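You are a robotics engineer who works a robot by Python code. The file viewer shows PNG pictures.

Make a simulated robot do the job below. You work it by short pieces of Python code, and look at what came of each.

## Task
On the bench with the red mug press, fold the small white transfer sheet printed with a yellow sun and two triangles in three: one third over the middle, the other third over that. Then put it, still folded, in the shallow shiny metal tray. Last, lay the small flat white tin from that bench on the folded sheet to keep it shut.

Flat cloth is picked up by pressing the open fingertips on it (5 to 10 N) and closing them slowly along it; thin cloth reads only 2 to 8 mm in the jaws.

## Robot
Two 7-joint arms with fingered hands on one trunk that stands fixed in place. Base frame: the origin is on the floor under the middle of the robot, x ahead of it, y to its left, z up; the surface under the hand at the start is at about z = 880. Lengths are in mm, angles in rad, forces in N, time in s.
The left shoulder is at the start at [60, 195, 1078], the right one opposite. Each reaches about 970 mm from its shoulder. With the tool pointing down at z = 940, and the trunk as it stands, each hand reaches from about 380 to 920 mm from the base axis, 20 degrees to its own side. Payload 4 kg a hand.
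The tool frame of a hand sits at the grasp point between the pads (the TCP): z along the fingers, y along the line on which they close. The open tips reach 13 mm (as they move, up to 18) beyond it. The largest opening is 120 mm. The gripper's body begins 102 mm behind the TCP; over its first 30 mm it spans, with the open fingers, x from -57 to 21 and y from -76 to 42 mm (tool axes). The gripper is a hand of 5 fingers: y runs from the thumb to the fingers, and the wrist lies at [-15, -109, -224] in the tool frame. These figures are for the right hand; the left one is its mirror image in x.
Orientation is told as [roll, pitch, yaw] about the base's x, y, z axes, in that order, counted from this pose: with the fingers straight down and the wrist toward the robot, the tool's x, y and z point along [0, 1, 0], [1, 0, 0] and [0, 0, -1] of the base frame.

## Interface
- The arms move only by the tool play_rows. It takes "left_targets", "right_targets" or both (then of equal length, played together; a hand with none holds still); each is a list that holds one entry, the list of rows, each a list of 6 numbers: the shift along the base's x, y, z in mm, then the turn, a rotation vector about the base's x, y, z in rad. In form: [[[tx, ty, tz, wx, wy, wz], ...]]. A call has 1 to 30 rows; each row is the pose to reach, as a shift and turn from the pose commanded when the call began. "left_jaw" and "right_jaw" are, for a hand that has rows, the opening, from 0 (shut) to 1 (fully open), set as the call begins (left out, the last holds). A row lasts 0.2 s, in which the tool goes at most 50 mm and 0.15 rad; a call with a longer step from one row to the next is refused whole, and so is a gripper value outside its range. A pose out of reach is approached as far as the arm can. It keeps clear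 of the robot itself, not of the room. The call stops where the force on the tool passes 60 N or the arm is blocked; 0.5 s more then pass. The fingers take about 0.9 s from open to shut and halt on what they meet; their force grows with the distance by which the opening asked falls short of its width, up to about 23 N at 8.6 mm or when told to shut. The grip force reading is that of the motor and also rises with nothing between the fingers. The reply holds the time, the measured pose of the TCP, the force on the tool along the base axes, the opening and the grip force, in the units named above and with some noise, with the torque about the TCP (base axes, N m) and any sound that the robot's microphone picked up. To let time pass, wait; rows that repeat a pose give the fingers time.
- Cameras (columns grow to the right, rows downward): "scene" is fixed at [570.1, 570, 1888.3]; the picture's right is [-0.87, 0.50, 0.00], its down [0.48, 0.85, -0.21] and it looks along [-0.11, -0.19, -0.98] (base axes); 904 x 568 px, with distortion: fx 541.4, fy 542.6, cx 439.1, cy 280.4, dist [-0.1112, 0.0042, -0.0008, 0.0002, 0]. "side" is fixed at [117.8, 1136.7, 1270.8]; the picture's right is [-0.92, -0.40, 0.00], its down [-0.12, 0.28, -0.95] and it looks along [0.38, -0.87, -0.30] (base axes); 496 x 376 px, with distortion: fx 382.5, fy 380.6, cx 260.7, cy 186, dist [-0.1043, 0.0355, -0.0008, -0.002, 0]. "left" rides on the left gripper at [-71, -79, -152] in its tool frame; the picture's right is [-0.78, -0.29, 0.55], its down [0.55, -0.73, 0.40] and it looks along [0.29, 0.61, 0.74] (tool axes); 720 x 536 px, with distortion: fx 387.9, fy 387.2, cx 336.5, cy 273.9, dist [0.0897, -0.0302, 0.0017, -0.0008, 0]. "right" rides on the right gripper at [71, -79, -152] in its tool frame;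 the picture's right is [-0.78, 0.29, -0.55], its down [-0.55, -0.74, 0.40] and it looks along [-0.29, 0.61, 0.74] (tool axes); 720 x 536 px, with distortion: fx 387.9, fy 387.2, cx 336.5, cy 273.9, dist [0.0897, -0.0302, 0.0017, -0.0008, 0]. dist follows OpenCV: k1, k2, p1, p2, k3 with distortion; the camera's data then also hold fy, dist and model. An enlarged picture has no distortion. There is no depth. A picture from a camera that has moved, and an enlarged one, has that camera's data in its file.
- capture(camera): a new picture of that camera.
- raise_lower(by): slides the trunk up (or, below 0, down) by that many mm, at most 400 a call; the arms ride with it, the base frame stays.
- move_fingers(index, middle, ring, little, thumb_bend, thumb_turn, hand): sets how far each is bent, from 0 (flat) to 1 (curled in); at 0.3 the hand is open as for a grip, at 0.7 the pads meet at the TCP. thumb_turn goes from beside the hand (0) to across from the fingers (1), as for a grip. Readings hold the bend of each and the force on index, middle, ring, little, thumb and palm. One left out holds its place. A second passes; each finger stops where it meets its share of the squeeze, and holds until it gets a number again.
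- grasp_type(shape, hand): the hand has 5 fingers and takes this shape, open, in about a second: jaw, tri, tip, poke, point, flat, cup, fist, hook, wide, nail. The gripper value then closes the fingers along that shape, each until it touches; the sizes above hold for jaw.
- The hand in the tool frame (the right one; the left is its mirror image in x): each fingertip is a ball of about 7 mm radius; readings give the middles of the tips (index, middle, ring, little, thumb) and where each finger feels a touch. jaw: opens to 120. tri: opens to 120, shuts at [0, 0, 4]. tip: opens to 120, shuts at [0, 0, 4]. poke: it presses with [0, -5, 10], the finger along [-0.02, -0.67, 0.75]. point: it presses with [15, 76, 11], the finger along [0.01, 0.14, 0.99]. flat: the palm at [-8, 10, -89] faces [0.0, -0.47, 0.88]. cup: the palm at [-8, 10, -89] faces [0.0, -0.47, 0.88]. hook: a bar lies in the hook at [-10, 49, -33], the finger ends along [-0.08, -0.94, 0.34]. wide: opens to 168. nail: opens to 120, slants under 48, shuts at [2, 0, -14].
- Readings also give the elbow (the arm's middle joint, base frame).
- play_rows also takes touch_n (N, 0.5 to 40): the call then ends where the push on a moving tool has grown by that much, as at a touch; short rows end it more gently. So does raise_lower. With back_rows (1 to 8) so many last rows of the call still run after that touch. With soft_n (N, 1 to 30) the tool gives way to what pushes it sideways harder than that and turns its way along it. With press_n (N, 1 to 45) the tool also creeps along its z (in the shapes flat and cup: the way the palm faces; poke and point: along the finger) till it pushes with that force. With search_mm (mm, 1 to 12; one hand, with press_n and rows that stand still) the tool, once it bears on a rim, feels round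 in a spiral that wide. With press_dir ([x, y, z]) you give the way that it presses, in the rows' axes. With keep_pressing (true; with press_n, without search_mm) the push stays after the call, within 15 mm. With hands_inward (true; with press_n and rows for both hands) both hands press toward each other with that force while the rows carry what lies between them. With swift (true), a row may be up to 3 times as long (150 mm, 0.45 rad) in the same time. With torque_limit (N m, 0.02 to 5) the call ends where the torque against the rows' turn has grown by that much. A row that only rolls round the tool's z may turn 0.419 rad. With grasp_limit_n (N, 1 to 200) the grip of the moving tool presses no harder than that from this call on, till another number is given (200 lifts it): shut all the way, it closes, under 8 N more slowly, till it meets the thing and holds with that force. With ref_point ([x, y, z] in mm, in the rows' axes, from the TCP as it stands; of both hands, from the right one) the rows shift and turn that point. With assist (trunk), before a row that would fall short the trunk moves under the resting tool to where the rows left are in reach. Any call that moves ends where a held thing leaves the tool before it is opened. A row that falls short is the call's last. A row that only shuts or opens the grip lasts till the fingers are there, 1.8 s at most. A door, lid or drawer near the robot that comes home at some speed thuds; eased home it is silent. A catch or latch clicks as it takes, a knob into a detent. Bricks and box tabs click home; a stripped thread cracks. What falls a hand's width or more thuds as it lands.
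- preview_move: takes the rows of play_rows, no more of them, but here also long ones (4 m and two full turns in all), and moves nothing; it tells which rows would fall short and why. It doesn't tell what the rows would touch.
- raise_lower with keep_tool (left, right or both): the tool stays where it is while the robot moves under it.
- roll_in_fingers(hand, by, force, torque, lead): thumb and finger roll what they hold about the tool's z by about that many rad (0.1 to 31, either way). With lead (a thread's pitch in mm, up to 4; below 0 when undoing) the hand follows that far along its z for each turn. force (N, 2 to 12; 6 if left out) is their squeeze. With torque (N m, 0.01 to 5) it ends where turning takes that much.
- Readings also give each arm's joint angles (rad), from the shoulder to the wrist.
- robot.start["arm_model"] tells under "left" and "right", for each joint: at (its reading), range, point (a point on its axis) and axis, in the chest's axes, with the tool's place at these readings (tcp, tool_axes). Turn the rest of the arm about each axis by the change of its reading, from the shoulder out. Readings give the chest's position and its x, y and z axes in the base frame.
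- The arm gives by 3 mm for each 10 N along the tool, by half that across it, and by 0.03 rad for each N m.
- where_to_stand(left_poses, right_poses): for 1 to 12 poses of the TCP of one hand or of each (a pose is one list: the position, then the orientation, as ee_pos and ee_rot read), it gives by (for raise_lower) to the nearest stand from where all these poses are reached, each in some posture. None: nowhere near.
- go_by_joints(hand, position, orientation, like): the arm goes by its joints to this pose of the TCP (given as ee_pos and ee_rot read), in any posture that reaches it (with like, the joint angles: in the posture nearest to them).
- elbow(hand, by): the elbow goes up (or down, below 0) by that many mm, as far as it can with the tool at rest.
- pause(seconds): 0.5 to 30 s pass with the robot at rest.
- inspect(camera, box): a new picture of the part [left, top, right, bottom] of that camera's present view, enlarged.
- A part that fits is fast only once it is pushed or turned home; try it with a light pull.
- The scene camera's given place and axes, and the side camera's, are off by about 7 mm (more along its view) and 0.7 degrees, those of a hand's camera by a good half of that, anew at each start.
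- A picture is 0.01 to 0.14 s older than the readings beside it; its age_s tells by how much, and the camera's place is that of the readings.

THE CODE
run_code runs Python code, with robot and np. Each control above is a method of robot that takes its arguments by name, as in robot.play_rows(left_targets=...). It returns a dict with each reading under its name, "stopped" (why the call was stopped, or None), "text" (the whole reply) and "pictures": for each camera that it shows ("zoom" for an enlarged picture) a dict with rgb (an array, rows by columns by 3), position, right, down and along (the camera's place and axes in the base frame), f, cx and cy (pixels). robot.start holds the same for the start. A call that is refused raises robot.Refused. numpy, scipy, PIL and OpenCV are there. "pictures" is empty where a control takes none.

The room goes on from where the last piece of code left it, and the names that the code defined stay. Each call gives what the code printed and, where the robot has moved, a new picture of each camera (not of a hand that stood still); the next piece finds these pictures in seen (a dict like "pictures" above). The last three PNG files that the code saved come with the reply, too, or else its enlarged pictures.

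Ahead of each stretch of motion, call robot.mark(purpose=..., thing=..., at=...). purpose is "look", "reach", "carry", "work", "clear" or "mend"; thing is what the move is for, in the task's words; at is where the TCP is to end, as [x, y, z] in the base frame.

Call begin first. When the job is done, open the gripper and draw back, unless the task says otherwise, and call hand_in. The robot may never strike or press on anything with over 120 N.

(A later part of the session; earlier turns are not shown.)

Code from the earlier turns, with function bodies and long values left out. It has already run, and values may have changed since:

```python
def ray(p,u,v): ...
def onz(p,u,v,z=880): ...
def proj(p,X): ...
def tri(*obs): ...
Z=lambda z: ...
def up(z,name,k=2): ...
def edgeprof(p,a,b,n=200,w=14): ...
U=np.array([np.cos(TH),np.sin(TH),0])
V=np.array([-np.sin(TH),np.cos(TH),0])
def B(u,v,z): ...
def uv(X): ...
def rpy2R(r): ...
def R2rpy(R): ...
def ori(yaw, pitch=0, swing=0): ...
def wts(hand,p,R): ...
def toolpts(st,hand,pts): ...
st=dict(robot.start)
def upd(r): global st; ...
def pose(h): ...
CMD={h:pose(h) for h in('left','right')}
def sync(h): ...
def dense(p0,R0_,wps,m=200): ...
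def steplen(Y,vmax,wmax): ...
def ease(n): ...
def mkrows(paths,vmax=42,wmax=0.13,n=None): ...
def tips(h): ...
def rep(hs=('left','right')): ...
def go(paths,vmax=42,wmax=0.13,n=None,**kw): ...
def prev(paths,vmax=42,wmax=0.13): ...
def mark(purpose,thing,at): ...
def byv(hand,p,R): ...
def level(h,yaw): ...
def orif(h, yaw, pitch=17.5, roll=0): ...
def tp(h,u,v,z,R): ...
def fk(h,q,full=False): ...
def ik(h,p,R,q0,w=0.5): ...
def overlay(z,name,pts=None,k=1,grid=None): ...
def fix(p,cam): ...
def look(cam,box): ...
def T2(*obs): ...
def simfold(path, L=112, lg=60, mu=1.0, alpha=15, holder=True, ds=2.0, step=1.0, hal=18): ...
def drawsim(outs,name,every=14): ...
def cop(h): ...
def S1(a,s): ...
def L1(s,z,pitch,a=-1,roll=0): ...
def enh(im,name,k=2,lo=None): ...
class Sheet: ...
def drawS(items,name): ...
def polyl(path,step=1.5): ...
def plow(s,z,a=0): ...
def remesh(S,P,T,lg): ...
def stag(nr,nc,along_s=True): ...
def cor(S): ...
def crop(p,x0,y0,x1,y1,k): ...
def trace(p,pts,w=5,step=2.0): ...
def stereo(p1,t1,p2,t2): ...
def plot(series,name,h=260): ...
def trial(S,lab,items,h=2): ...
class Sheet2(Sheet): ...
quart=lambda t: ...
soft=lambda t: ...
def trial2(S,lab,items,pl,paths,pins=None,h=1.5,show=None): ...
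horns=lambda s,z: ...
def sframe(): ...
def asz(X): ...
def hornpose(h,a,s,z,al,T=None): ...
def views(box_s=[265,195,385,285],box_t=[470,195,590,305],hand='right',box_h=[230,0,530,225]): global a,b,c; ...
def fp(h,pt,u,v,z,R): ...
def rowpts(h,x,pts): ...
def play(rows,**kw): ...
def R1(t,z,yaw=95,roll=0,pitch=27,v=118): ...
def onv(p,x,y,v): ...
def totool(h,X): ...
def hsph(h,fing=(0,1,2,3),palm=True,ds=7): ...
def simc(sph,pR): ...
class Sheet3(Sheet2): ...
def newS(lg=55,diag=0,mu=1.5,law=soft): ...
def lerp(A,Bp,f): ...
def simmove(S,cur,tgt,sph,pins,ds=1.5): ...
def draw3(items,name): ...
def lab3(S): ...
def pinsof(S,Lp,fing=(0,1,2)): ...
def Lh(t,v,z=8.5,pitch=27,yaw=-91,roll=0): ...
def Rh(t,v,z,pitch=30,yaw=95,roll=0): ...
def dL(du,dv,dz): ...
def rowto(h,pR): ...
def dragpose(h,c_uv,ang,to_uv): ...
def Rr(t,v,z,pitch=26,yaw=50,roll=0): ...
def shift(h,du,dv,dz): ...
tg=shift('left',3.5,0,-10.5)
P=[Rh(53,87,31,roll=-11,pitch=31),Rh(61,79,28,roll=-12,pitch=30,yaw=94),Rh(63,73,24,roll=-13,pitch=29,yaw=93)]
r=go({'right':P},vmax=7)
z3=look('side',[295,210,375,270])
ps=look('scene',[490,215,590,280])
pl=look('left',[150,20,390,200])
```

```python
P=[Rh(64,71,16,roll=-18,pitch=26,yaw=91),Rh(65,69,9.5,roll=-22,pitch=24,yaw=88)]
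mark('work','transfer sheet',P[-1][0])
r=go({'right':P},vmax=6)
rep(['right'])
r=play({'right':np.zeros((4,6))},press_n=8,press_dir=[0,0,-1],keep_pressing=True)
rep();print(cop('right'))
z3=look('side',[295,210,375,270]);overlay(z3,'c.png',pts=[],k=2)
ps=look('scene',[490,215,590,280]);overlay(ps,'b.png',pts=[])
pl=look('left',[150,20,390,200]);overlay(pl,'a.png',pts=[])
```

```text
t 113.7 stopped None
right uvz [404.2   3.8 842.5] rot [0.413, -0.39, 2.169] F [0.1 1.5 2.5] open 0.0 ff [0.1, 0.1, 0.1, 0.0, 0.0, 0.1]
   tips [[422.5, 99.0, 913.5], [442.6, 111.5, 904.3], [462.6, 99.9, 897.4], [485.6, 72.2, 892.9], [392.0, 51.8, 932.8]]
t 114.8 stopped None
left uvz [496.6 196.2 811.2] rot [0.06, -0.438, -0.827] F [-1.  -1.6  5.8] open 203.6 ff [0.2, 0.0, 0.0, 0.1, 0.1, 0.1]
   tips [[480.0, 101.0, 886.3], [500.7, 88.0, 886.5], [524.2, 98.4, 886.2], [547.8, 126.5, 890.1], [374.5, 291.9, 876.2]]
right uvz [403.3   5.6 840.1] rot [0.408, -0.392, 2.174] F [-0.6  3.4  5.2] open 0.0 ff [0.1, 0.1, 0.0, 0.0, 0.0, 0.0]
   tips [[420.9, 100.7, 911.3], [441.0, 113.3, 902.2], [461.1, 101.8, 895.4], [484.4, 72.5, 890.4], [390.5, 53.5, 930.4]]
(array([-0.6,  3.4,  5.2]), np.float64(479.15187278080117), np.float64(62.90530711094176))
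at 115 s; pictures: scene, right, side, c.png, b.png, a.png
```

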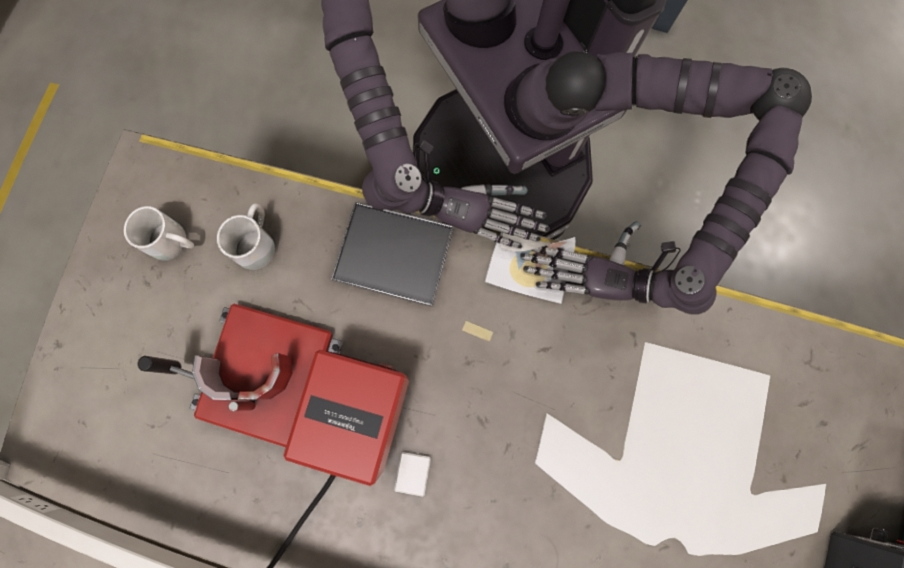

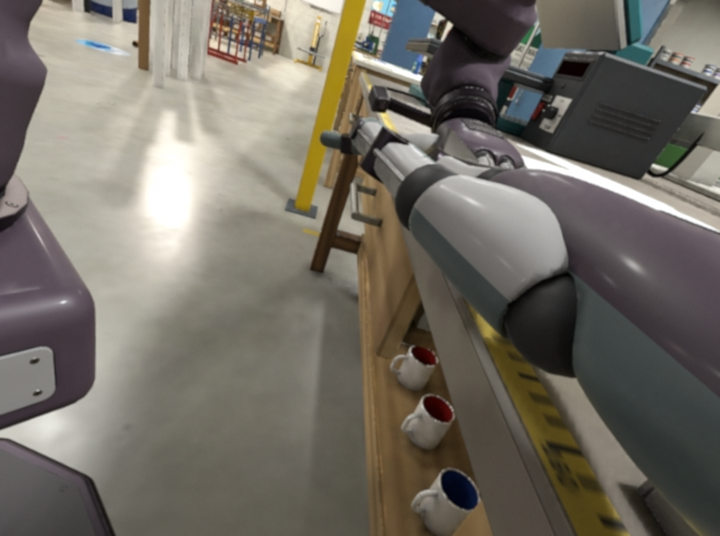

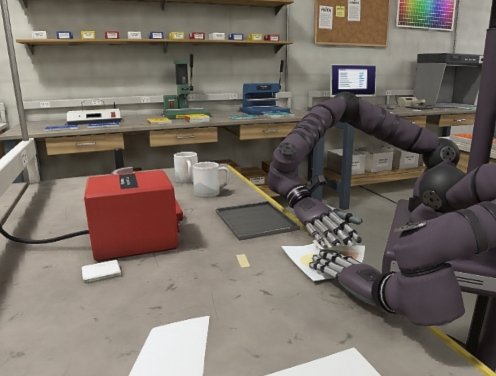

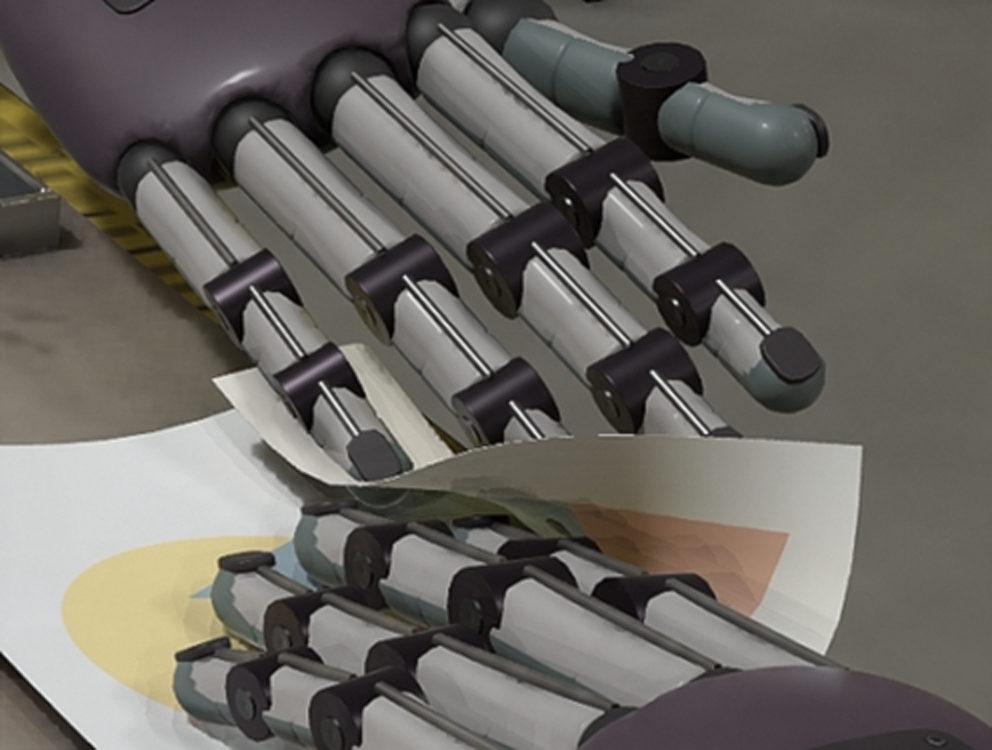

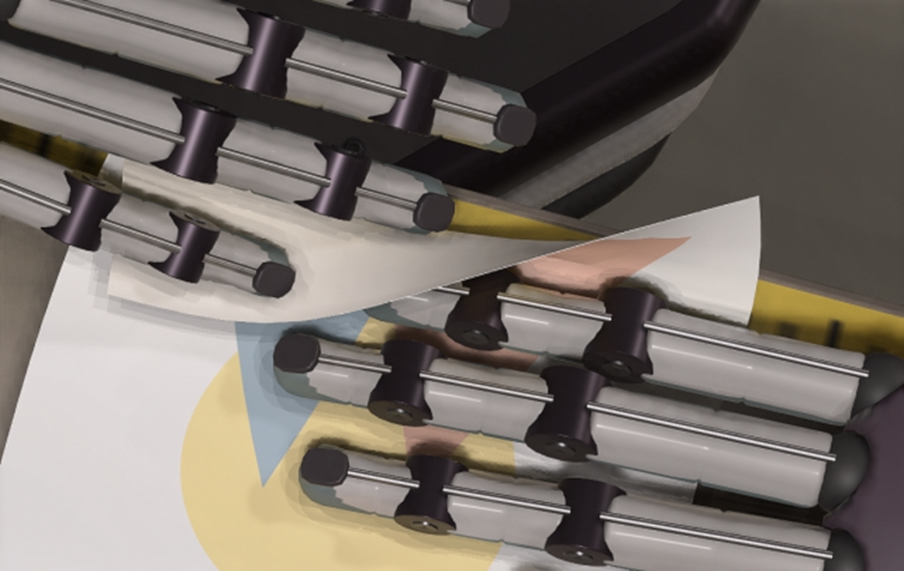

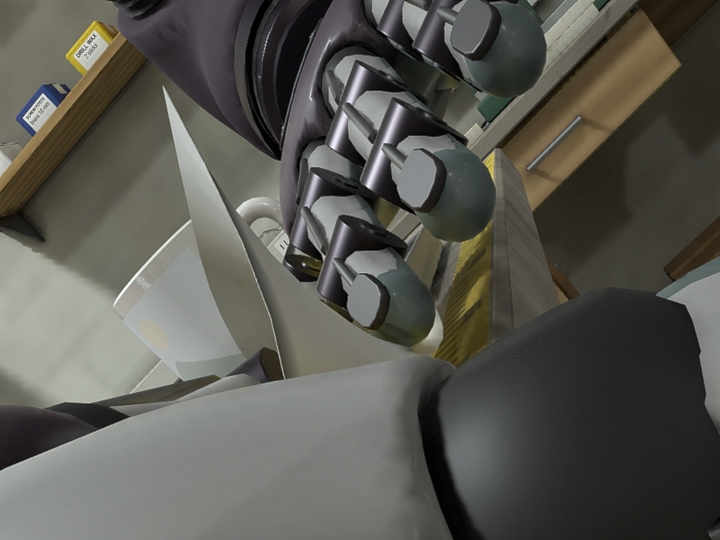

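```python
sync('left')
P=[shift('left',0,3,5),shift('left',1,18,6),shift('left',5,32,10),shift('left',20,38,22),shift('left',38,34,18)]
mark('work','transfer sheet',P[-1][0])
r=go({'left':P},vmax=14)
if r['stopped']:
    done=uv(pose('left')[0]);print(done)
rep();print(cop('right'))
z3=look('side',[285,205,385,280]);overlay(z3,'c.png',pts=[],k=2)
ps=look('scene',[485,210,595,305]);overlay(ps,'b.png',pts=[])
```

```text
STOP: stopped in row 8 (left hand): the held thing left the tool; the commanded pose is now the measured one
[520.4 235.  827.7]
t 116.8 stopped stopped in row 8 (left hand): the held thing left the tool; the commanded pose is now the measured one
left uvz [520.4 235.  827.7] rot [0.057, -0.42, -0.826] F [0.4 0.6 0.2] open 202.5 ff [0.0, 0.1, 0.1, 0.1, 0.0, 0.0]
   tips [[502.5, 138.7, 898.5], [524.9, 125.3, 899.1], [548.1, 135.9, 898.2], [571.7, 163.9, 905.2], [398.5, 329.5, 894.6]]
right uvz [404.3   4.5 837. ] rot [0.408, -0.399, 2.166] F [-0.1  0.6  5.9] open 0.0 ff [0.1, 0.0, 0.1, 0.1, 0.0, 0.0]
   tips [[422.6, 98.9, 908.8], [442.8, 111.4, 899.9], [462.8, 99.8, 893.0], [484.9, 70.1, 885.7], [391.8, 51.8, 927.6]]
(array([-0.1,  0.6,  5.9]), np.float64(476.32989904258477), np.float64(69.7003543618069))
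at 117 s; pictures: scene, right, left, side, c.png, b.png
```

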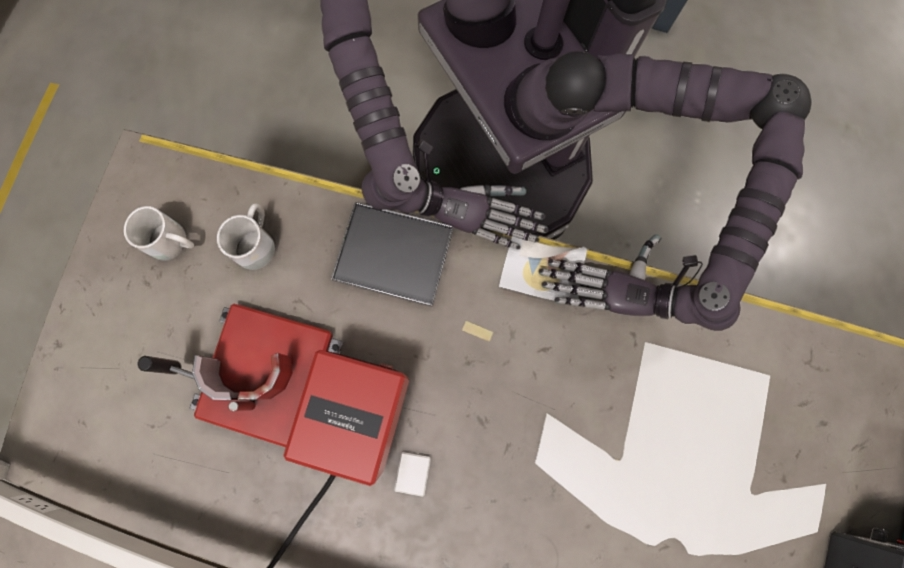

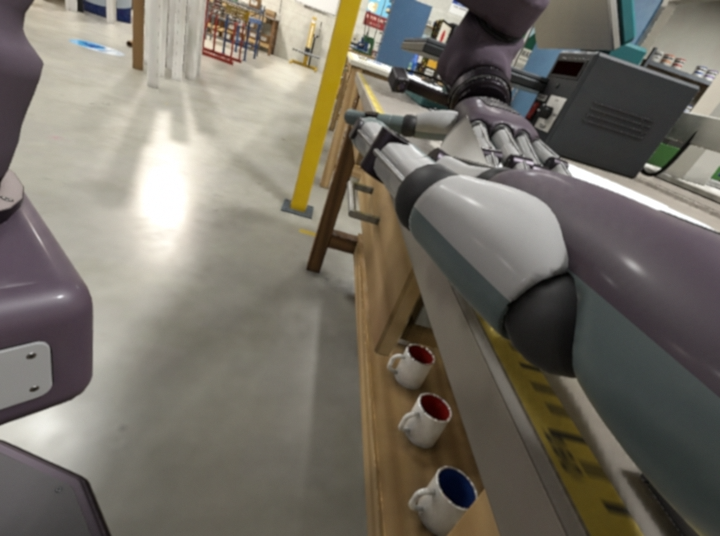

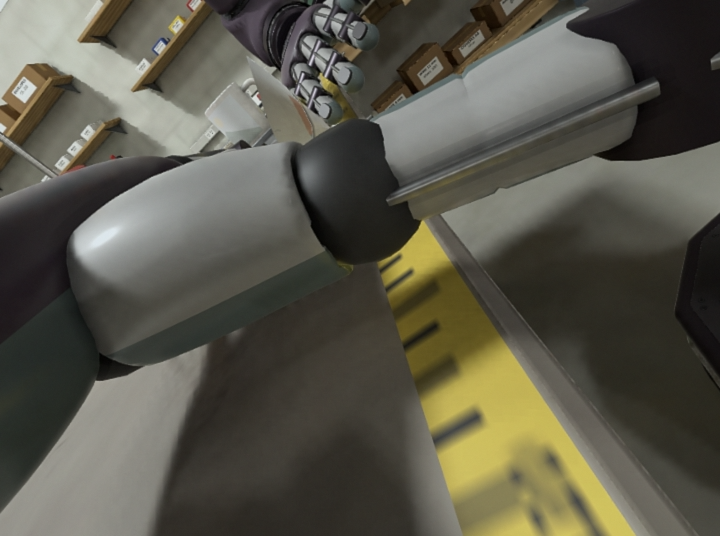

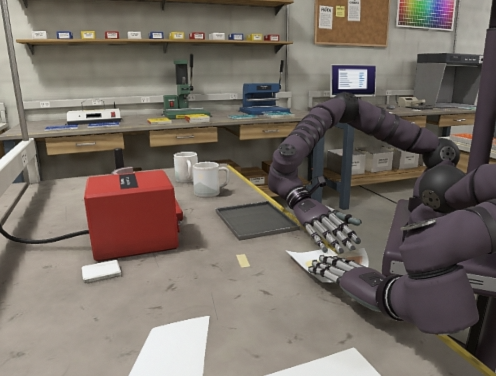

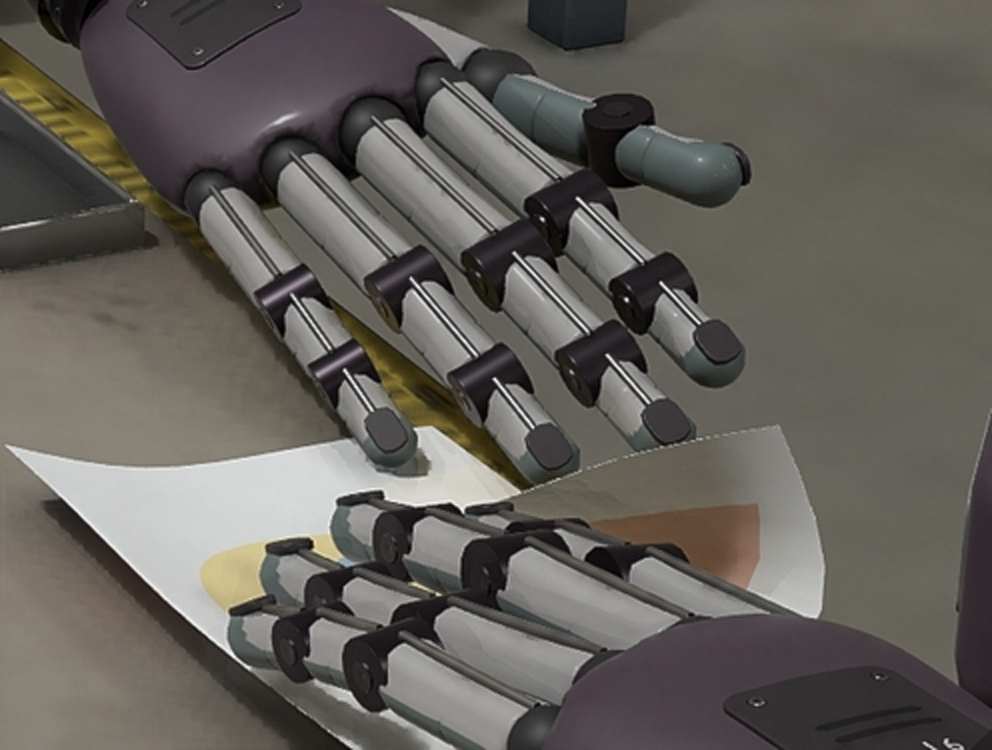

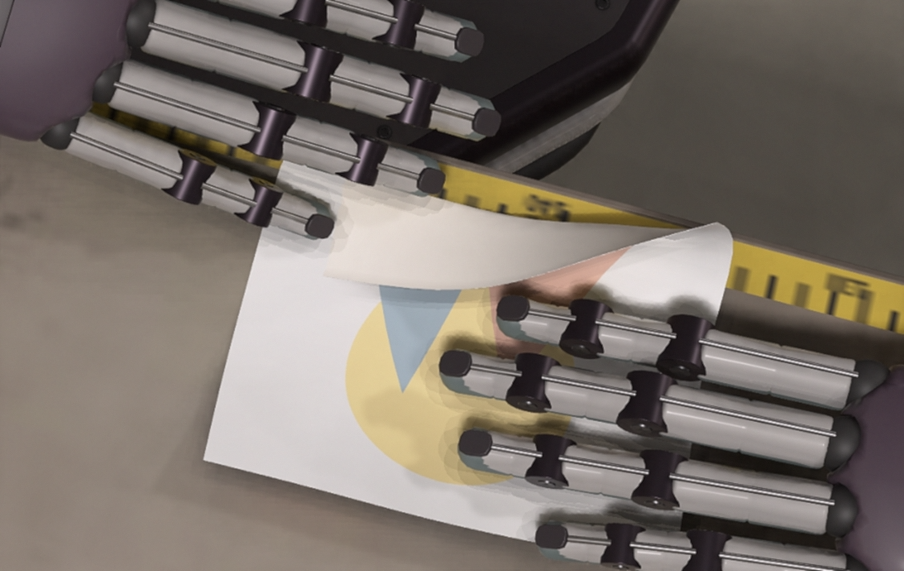

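```python
z3=look('side',[310,235,350,265]);overlay(z3,'c.png',pts=[],k=2)
ps1=look('scene',[505,228,555,266]);overlay(ps1,'b.png',pts=[])
pl=look('left',[230,40,370,145]);overlay(pl,'a.png',pts=[])
for nm,x,z in [('base corner at fold',(280,160),882),('farR',(204,460),895),('flapR',(325,273),885),('flap edge',(430,288),888),('flap edge2',(520,279),900),('fold1',(440,195),885),('fold2',(540,220),888),('foldL',(722,223),895)]:
    print(nm,uv(onz(ps,*x,z)))
```

```text
base corner at fold [467.1  54.9 882. ]
farR [573.5  54.4 895. ]
flapR [501.2  77.7 885. ]
flap edge [498.1 111.1 888. ]
flap edge2 [491.3 136.7 900. ]
fold1 [466.  107.6 885. ]
fold2 [466.6 140.2 888. ]
foldL [454.6 195.7 895. ]
at 117 s; pictures: c.png, b.png, a.png
```

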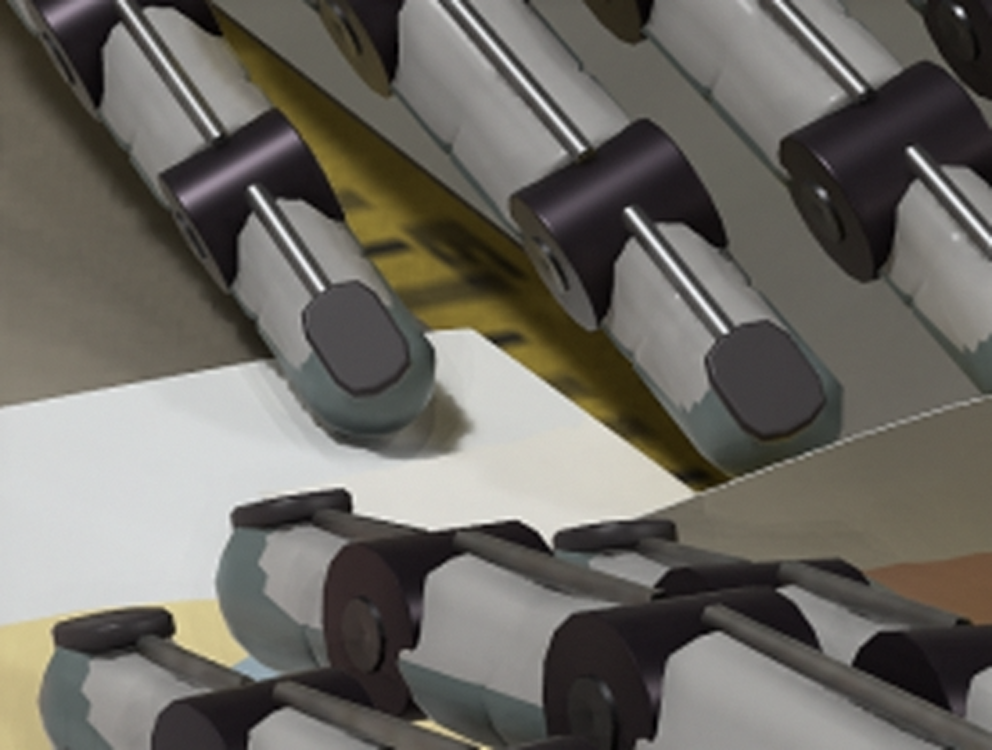

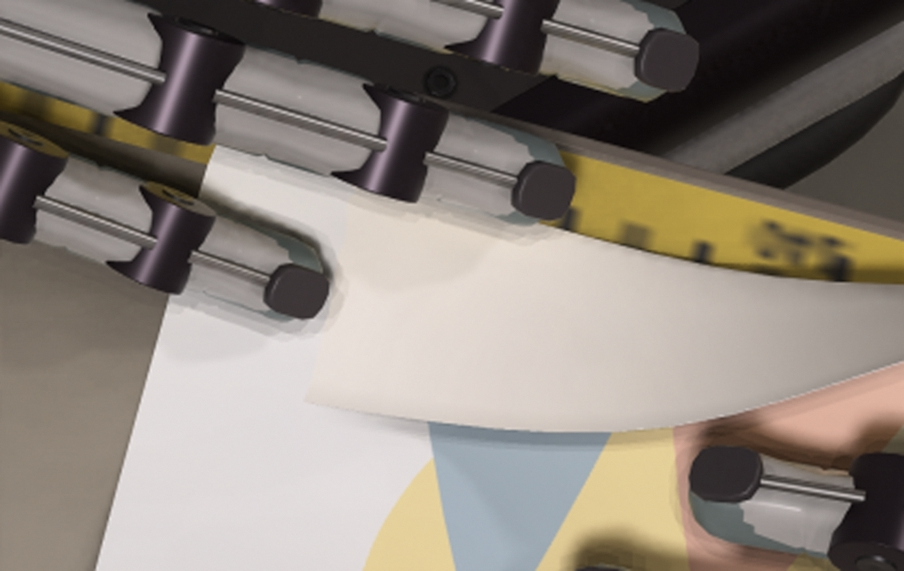

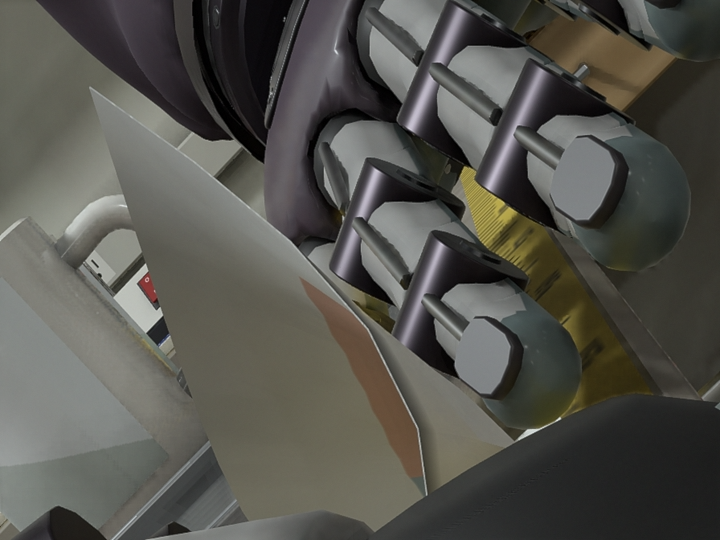

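```python
SU0,SV0=424.,55.
sync('left')
P=[shift('left',9,-2,0),shift('left',14,-3,-10)]
mark('work','transfer sheet',P[-1][0])
r=go({'left':P},n=3)
r=play({'left':np.zeros((3,6))},press_n=7,press_dir=[0,0,-1],keep_pressing=True)
rep(['left'])
sync('right')
P=[Rh(61,71,14,roll=-20,pitch=24,yaw=88),Rh(62,95,16,roll=-14,pitch=25,yaw=90),Rh(63,120,16,roll=-8,pitch=25,yaw=91),Rh(64,131,13,roll=-4,pitch=25,yaw=91)]
mark('work','transfer sheet',P[-1][0])
r=go({'right':P},vmax=12)
rep()
z3=look('side',[285,210,385,285]);overlay(z3,'c.png',pts=[],k=2)
ps=look('scene',[490,215,600,305]);overlay(ps,'b.png',pts=[])
```

```text
t 119.4 stopped None
left uvz [533.8 233.4 814.6] rot [0.054, -0.426, -0.821] F [0.9 1.5 6.9] open 203.3 ff [0.0, 0.1, 0.0, 0.1, 4.1, 0.0]
   tips [[516.3, 137.3, 887.6], [538.7, 125.4, 887.4], [562.4, 133.5, 887.3], [585.6, 162.9, 892.4], [412.4, 328.9, 880.9]]
t 121.9 stopped None
left uvz [533.9 232.6 813.7] rot [0.058, -0.439, -0.822] F [ 0.  -0.1  7.6] open 203.8 ff [0.0, 0.0, 0.1, 0.1, 2.4, 0.0]
   tips [[516.3, 137.4, 887.9], [539.1, 124.3, 887.1], [563.1, 135.3, 887.1], [585.5, 163.2, 892.6], [414.1, 330.3, 876.3]]
right uvz [428.6  62.1 820. ] rot [0.089, -0.426, 2.332] F [-1.9 -1.5  2.6] open 0.0 ff [0.0, 0.0, 0.1, 0.1, 0.0, 0.1]
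   tips [[422.0, 157.1, 893.1], [443.5, 170.3, 890.2], [465.1, 161.5, 892.3], [490.6, 131.5, 890.3], [388.8, 108.9, 902.7]]
at 122 s; pictures: scene, right, left, side, c.png, b.png
```

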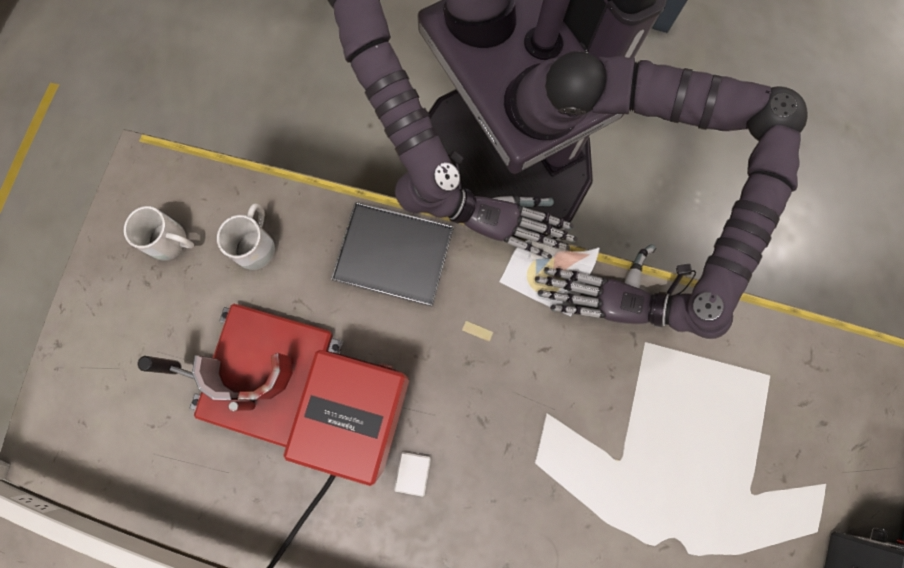

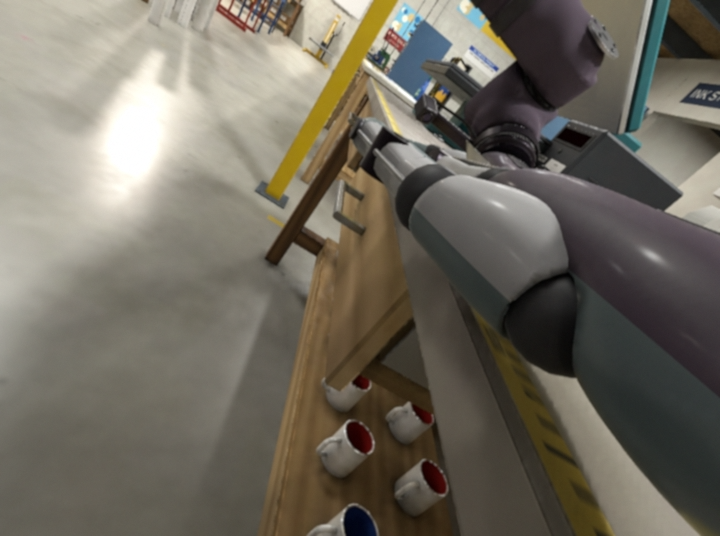

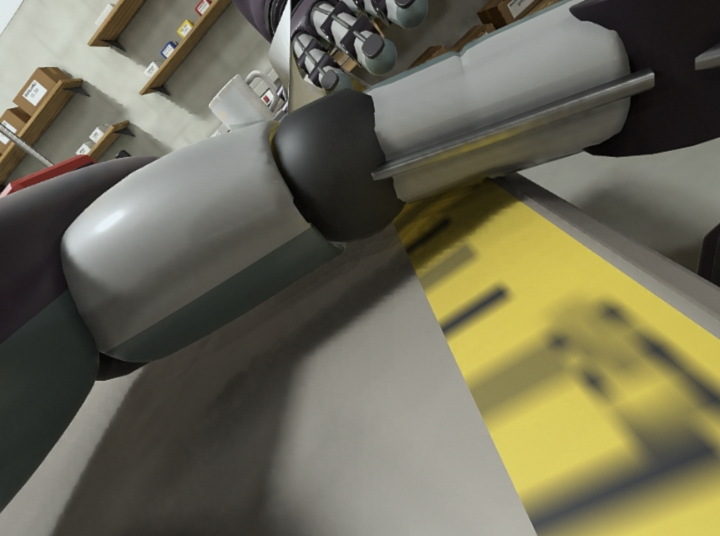

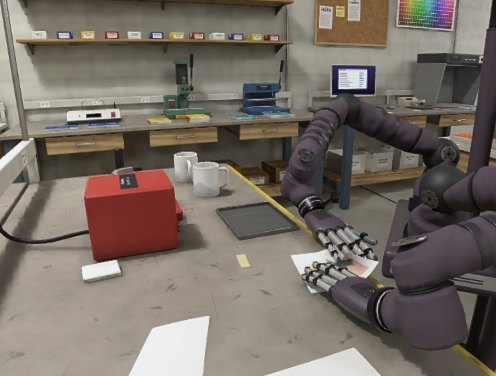

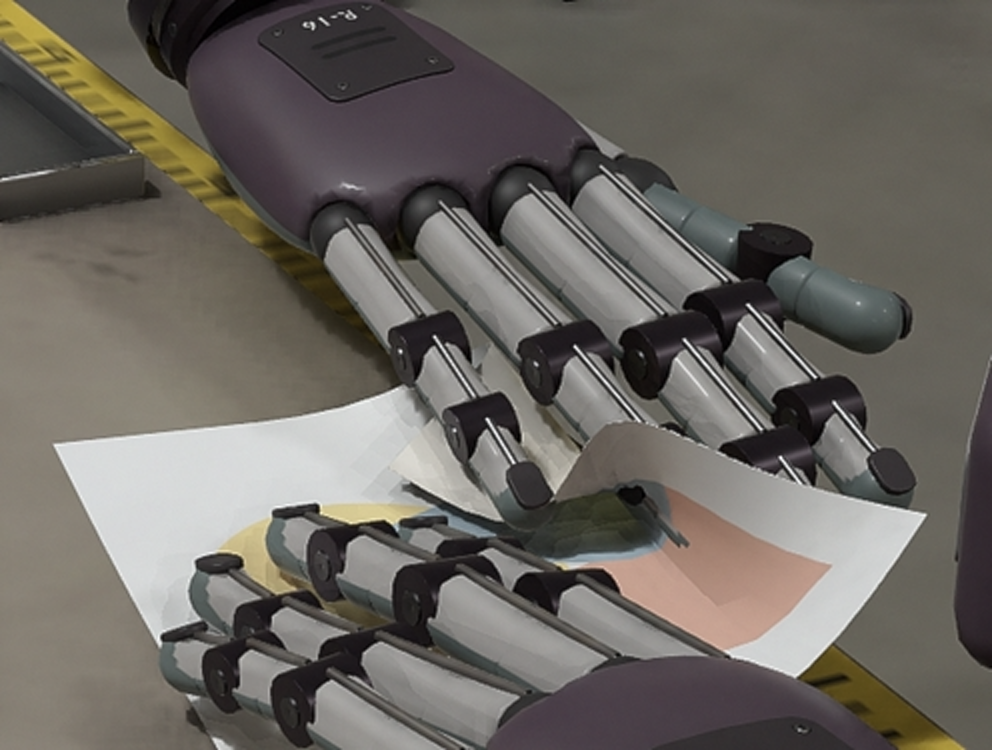

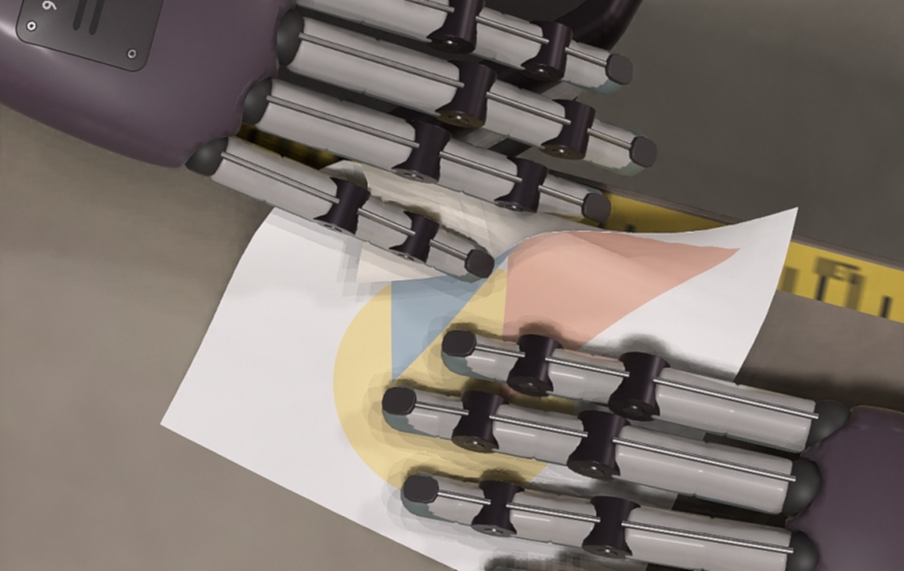

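```python
ps1=look('scene',[505,228,575,275]);overlay(ps1,'b.png',pts=[])
z4=look('side',[310,235,360,273]);overlay(z4,'c.png',pts=[],k=2)
ps2=look('scene',[480,225,620,330]);overlay(ps2,'a.png',pts=[])
print('farR',T2((ps,160,424),(z3,53/2,443/2)),'nearL',T2((ps,798,207),(z3,926/2,514/2)),'flapR',T2((ps,357,277),(z3,390/2,466/2)))
print(cop('left'),cop('right'))
```

```text
farR (array([560.2,  53.6, 879.6]), [0.7, 0.7]) nearL (array([457.6, 216.9, 925.7]), [1.6, 1.6]) flapR (array([501.6, 100.1, 885.9]), [0.4, 0.4])
(array([ 0. , -0.1,  7.6]), np.float64(520.9106792415782), np.float64(181.09190746919376)) (array([-1.9, -1.5,  2.6]), np.float64(463.45954152139205), np.float64(123.00394422886609))
at 122 s; pictures: b.png, c.png, a.png
```

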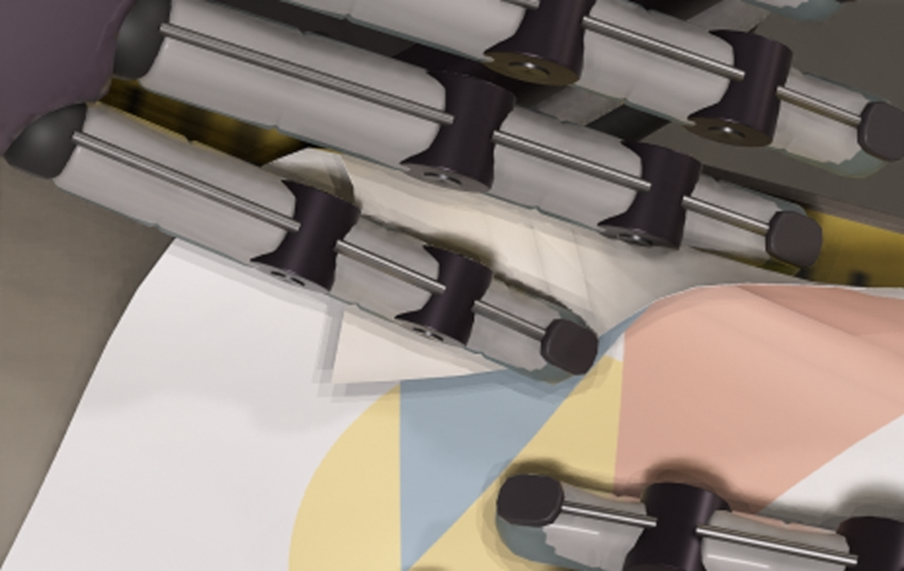

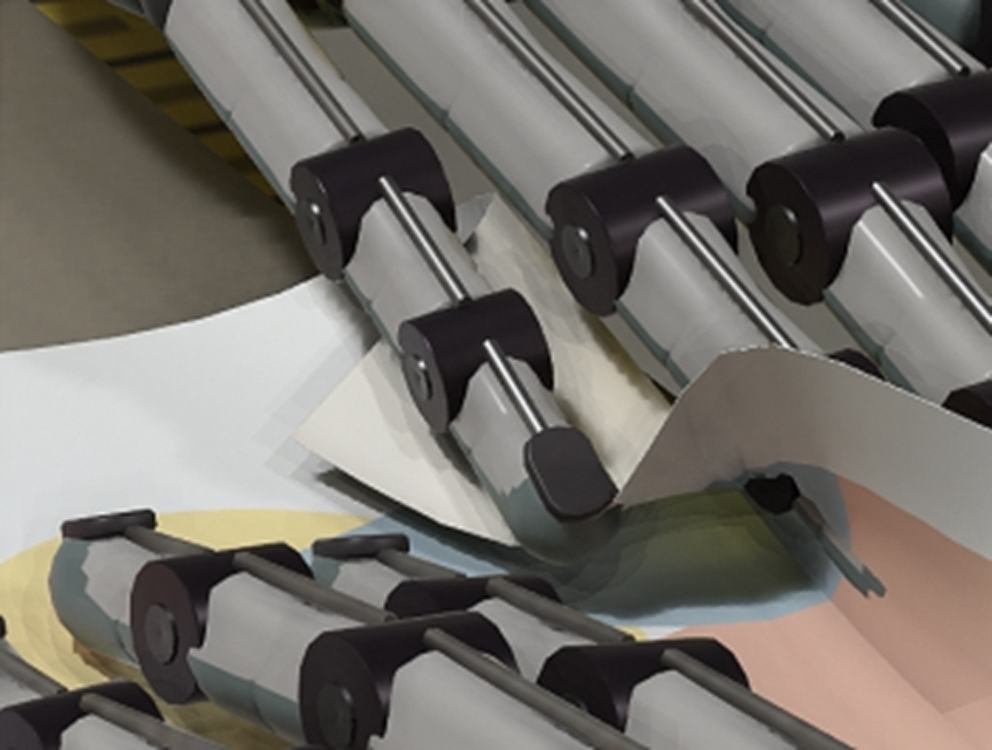

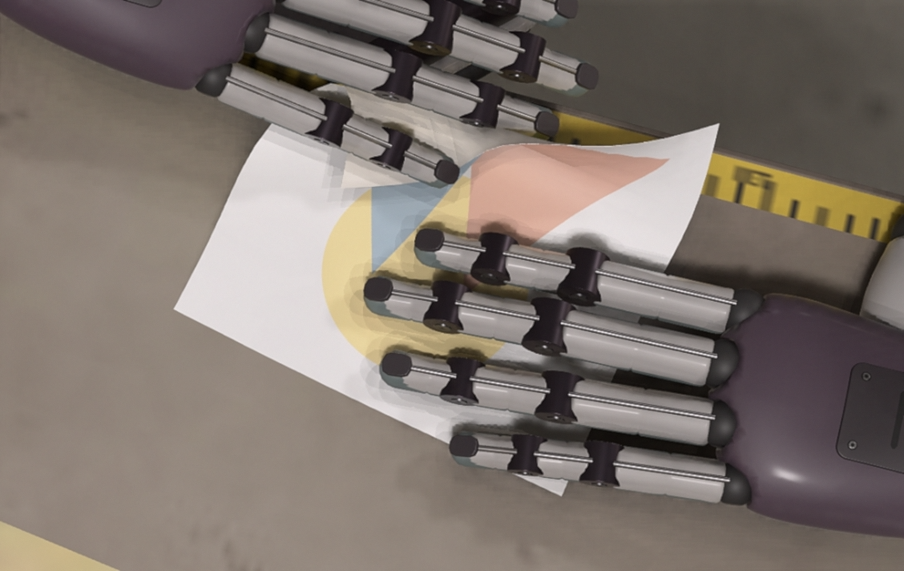

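```python
P=[Rh(62,120,14,roll=-8,pitch=25,yaw=90),Rh(59,99,13,roll=-12,pitch=25,yaw=87)]
mark('mend','transfer sheet',P[-1][0])
r=go({'right':P},vmax=9)
rep()
z3=look('side',[285,215,385,290]);overlay(z3,'c.png',pts=[],k=2)
ps=look('scene',[490,215,600,305]);overlay(ps,'b.png',pts=[])
```

```text
t 123.6 stopped None
left uvz [532.1 232.  813.9] rot [0.059, -0.426, -0.82] F [-2.8 -0.   7.5] open 203.1 ff [0.0, 0.0, 0.0, 0.0, 4.8, 0.0]
   tips [[514.6, 135.9, 886.9], [537.4, 122.8, 885.9], [560.0, 133.8, 885.1], [583.8, 161.7, 891.9], [414.7, 328.9, 871.1]]
right uvz [409.2  35.  828.5] rot [0.248, -0.418, 2.197] F [ 0.4 -0.2  2.1] open 0.0 ff [0.0, 0.0, 0.3, 0.0, 0.1, 0.0]
   tips [[419.9, 129.5, 901.8], [441.6, 141.2, 895.9], [461.9, 128.9, 887.0], [484.7, 98.6, 888.1], [385.1, 83.6, 916.1]]
at 124 s; pictures: scene, right, side, c.png, b.png
```

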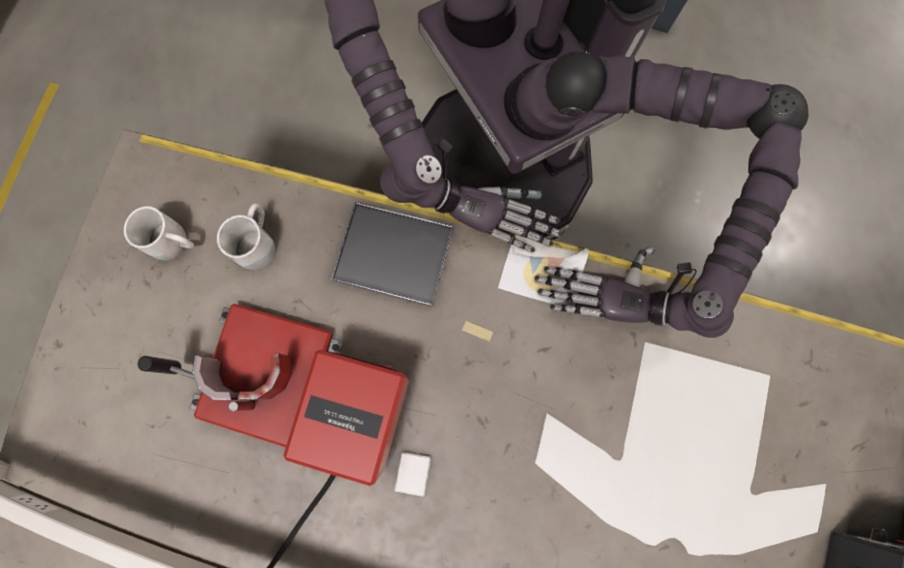

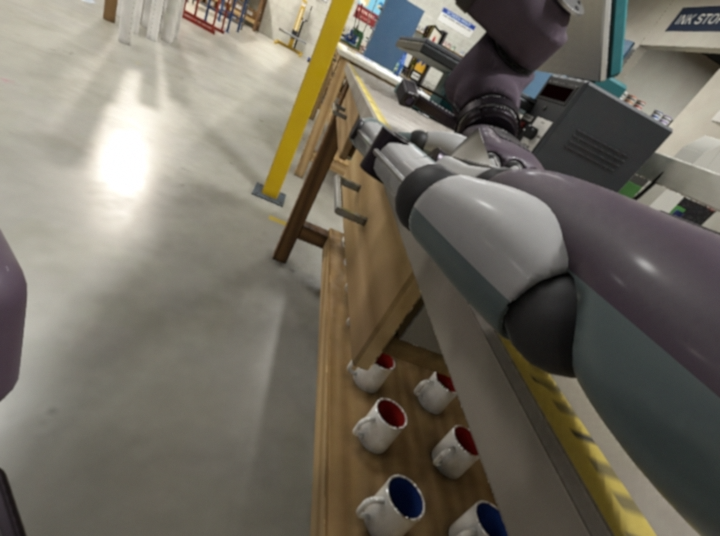

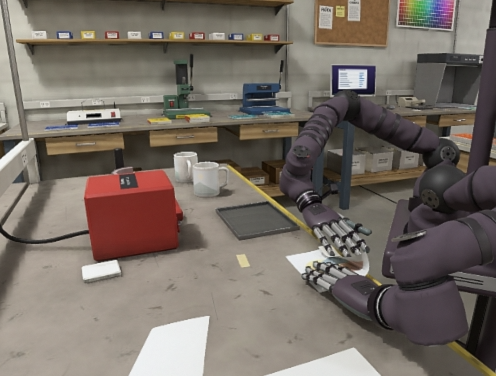

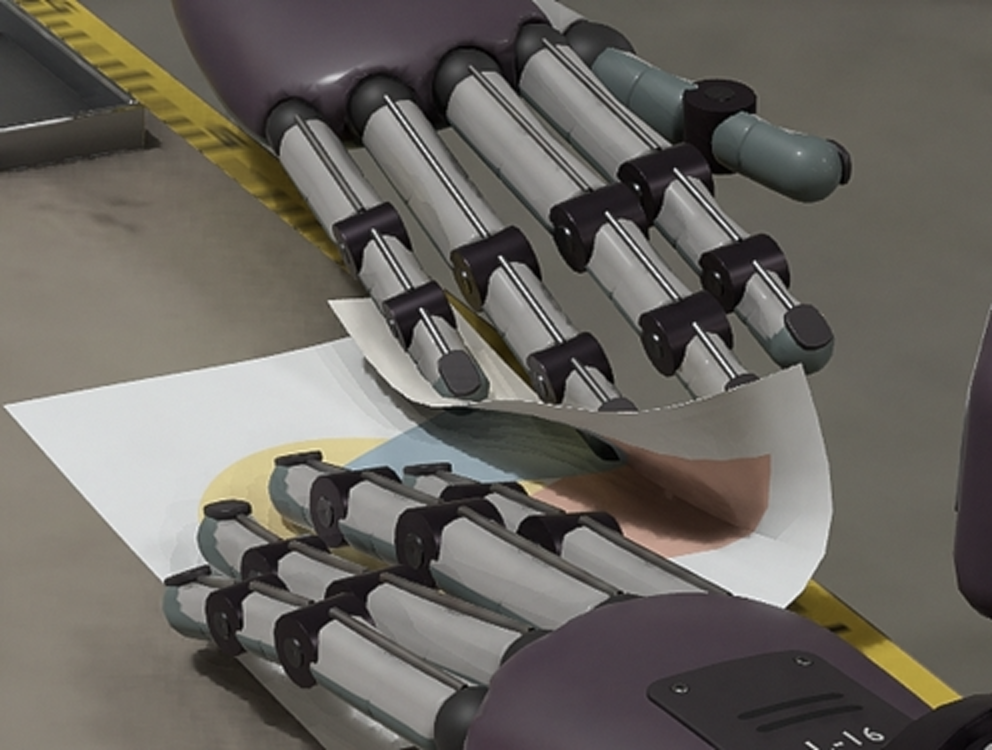

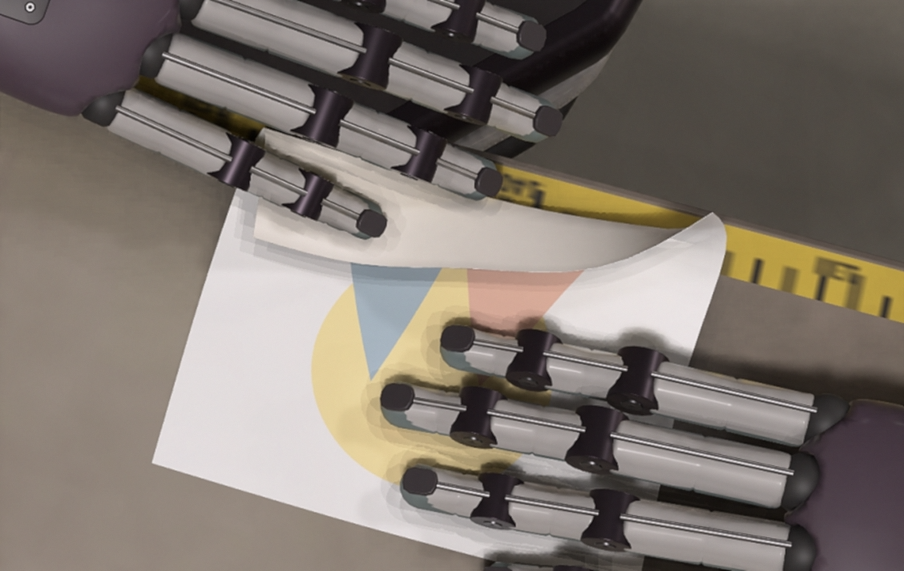

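```python
P=[Rh(60,98,9.5,roll=-22,pitch=24,yaw=85),Rh(60,98,8.5,roll=-27,pitch=24,yaw=74),Rh(60,98,8.5,roll=-20,pitch=24,yaw=64),Rh(60,98,8,roll=-7,pitch=24,yaw=61)]
prev({'right':P},vmax=30,wmax=.1)
mark('work','transfer sheet',P[-1][0])
r=go({'right':P},vmax=30,wmax=.1)
r=play({'right':np.zeros((3,6))},press_n=7,press_dir=[0,0,-1],keep_pressing=True)
rep();print(cop('right'))
z3=look('side',[285,215,385,290]);overlay(z3,'c.png',pts=[],k=2)
ps=look('scene',[490,215,600,305]);overlay(ps,'b.png',pts=[])
```

```text
11 every row is in reach
right fingertips at the last pose, as now bent (base frame): [[203.0, 420.0, 889.0], [221.0, 438.0, 883.0], [246.0, 434.0, 884.0], [275.0, 413.0, 883.0], [185.0, 365.0, 902.0]]
t 127.8 stopped None
left uvz [532.5 233.3 816.5] rot [0.056, -0.423, -0.814] F [-4.   1.1  7.5] open 202.3 ff [0.1, 0.1, 0.0, 0.1, 6.0, 0.0]
   tips [[516.1, 137.1, 888.1], [539.3, 124.2, 888.4], [562.0, 134.9, 887.3], [584.7, 163.0, 894.2], [416.9, 329.1, 869.8]]
right uvz [393.7  68.2 820.2] rot [0.141, -0.417, 1.794] F [-2.  -0.   5.9] open 0.0 ff [0.0, 0.0, 0.1, 0.1, 0.1, 0.0]
   tips [[438.2, 152.8, 892.9], [464.4, 153.5, 889.0], [478.5, 133.2, 887.5], [483.9, 97.1, 888.0], [386.0, 127.1, 904.4]]
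(array([-2. , -0. ,  5.9]), np.float64(475.5209209454646), np.float64(117.30302256849924))
at 128 s; pictures: scene, right, side, c.png, b.png
```

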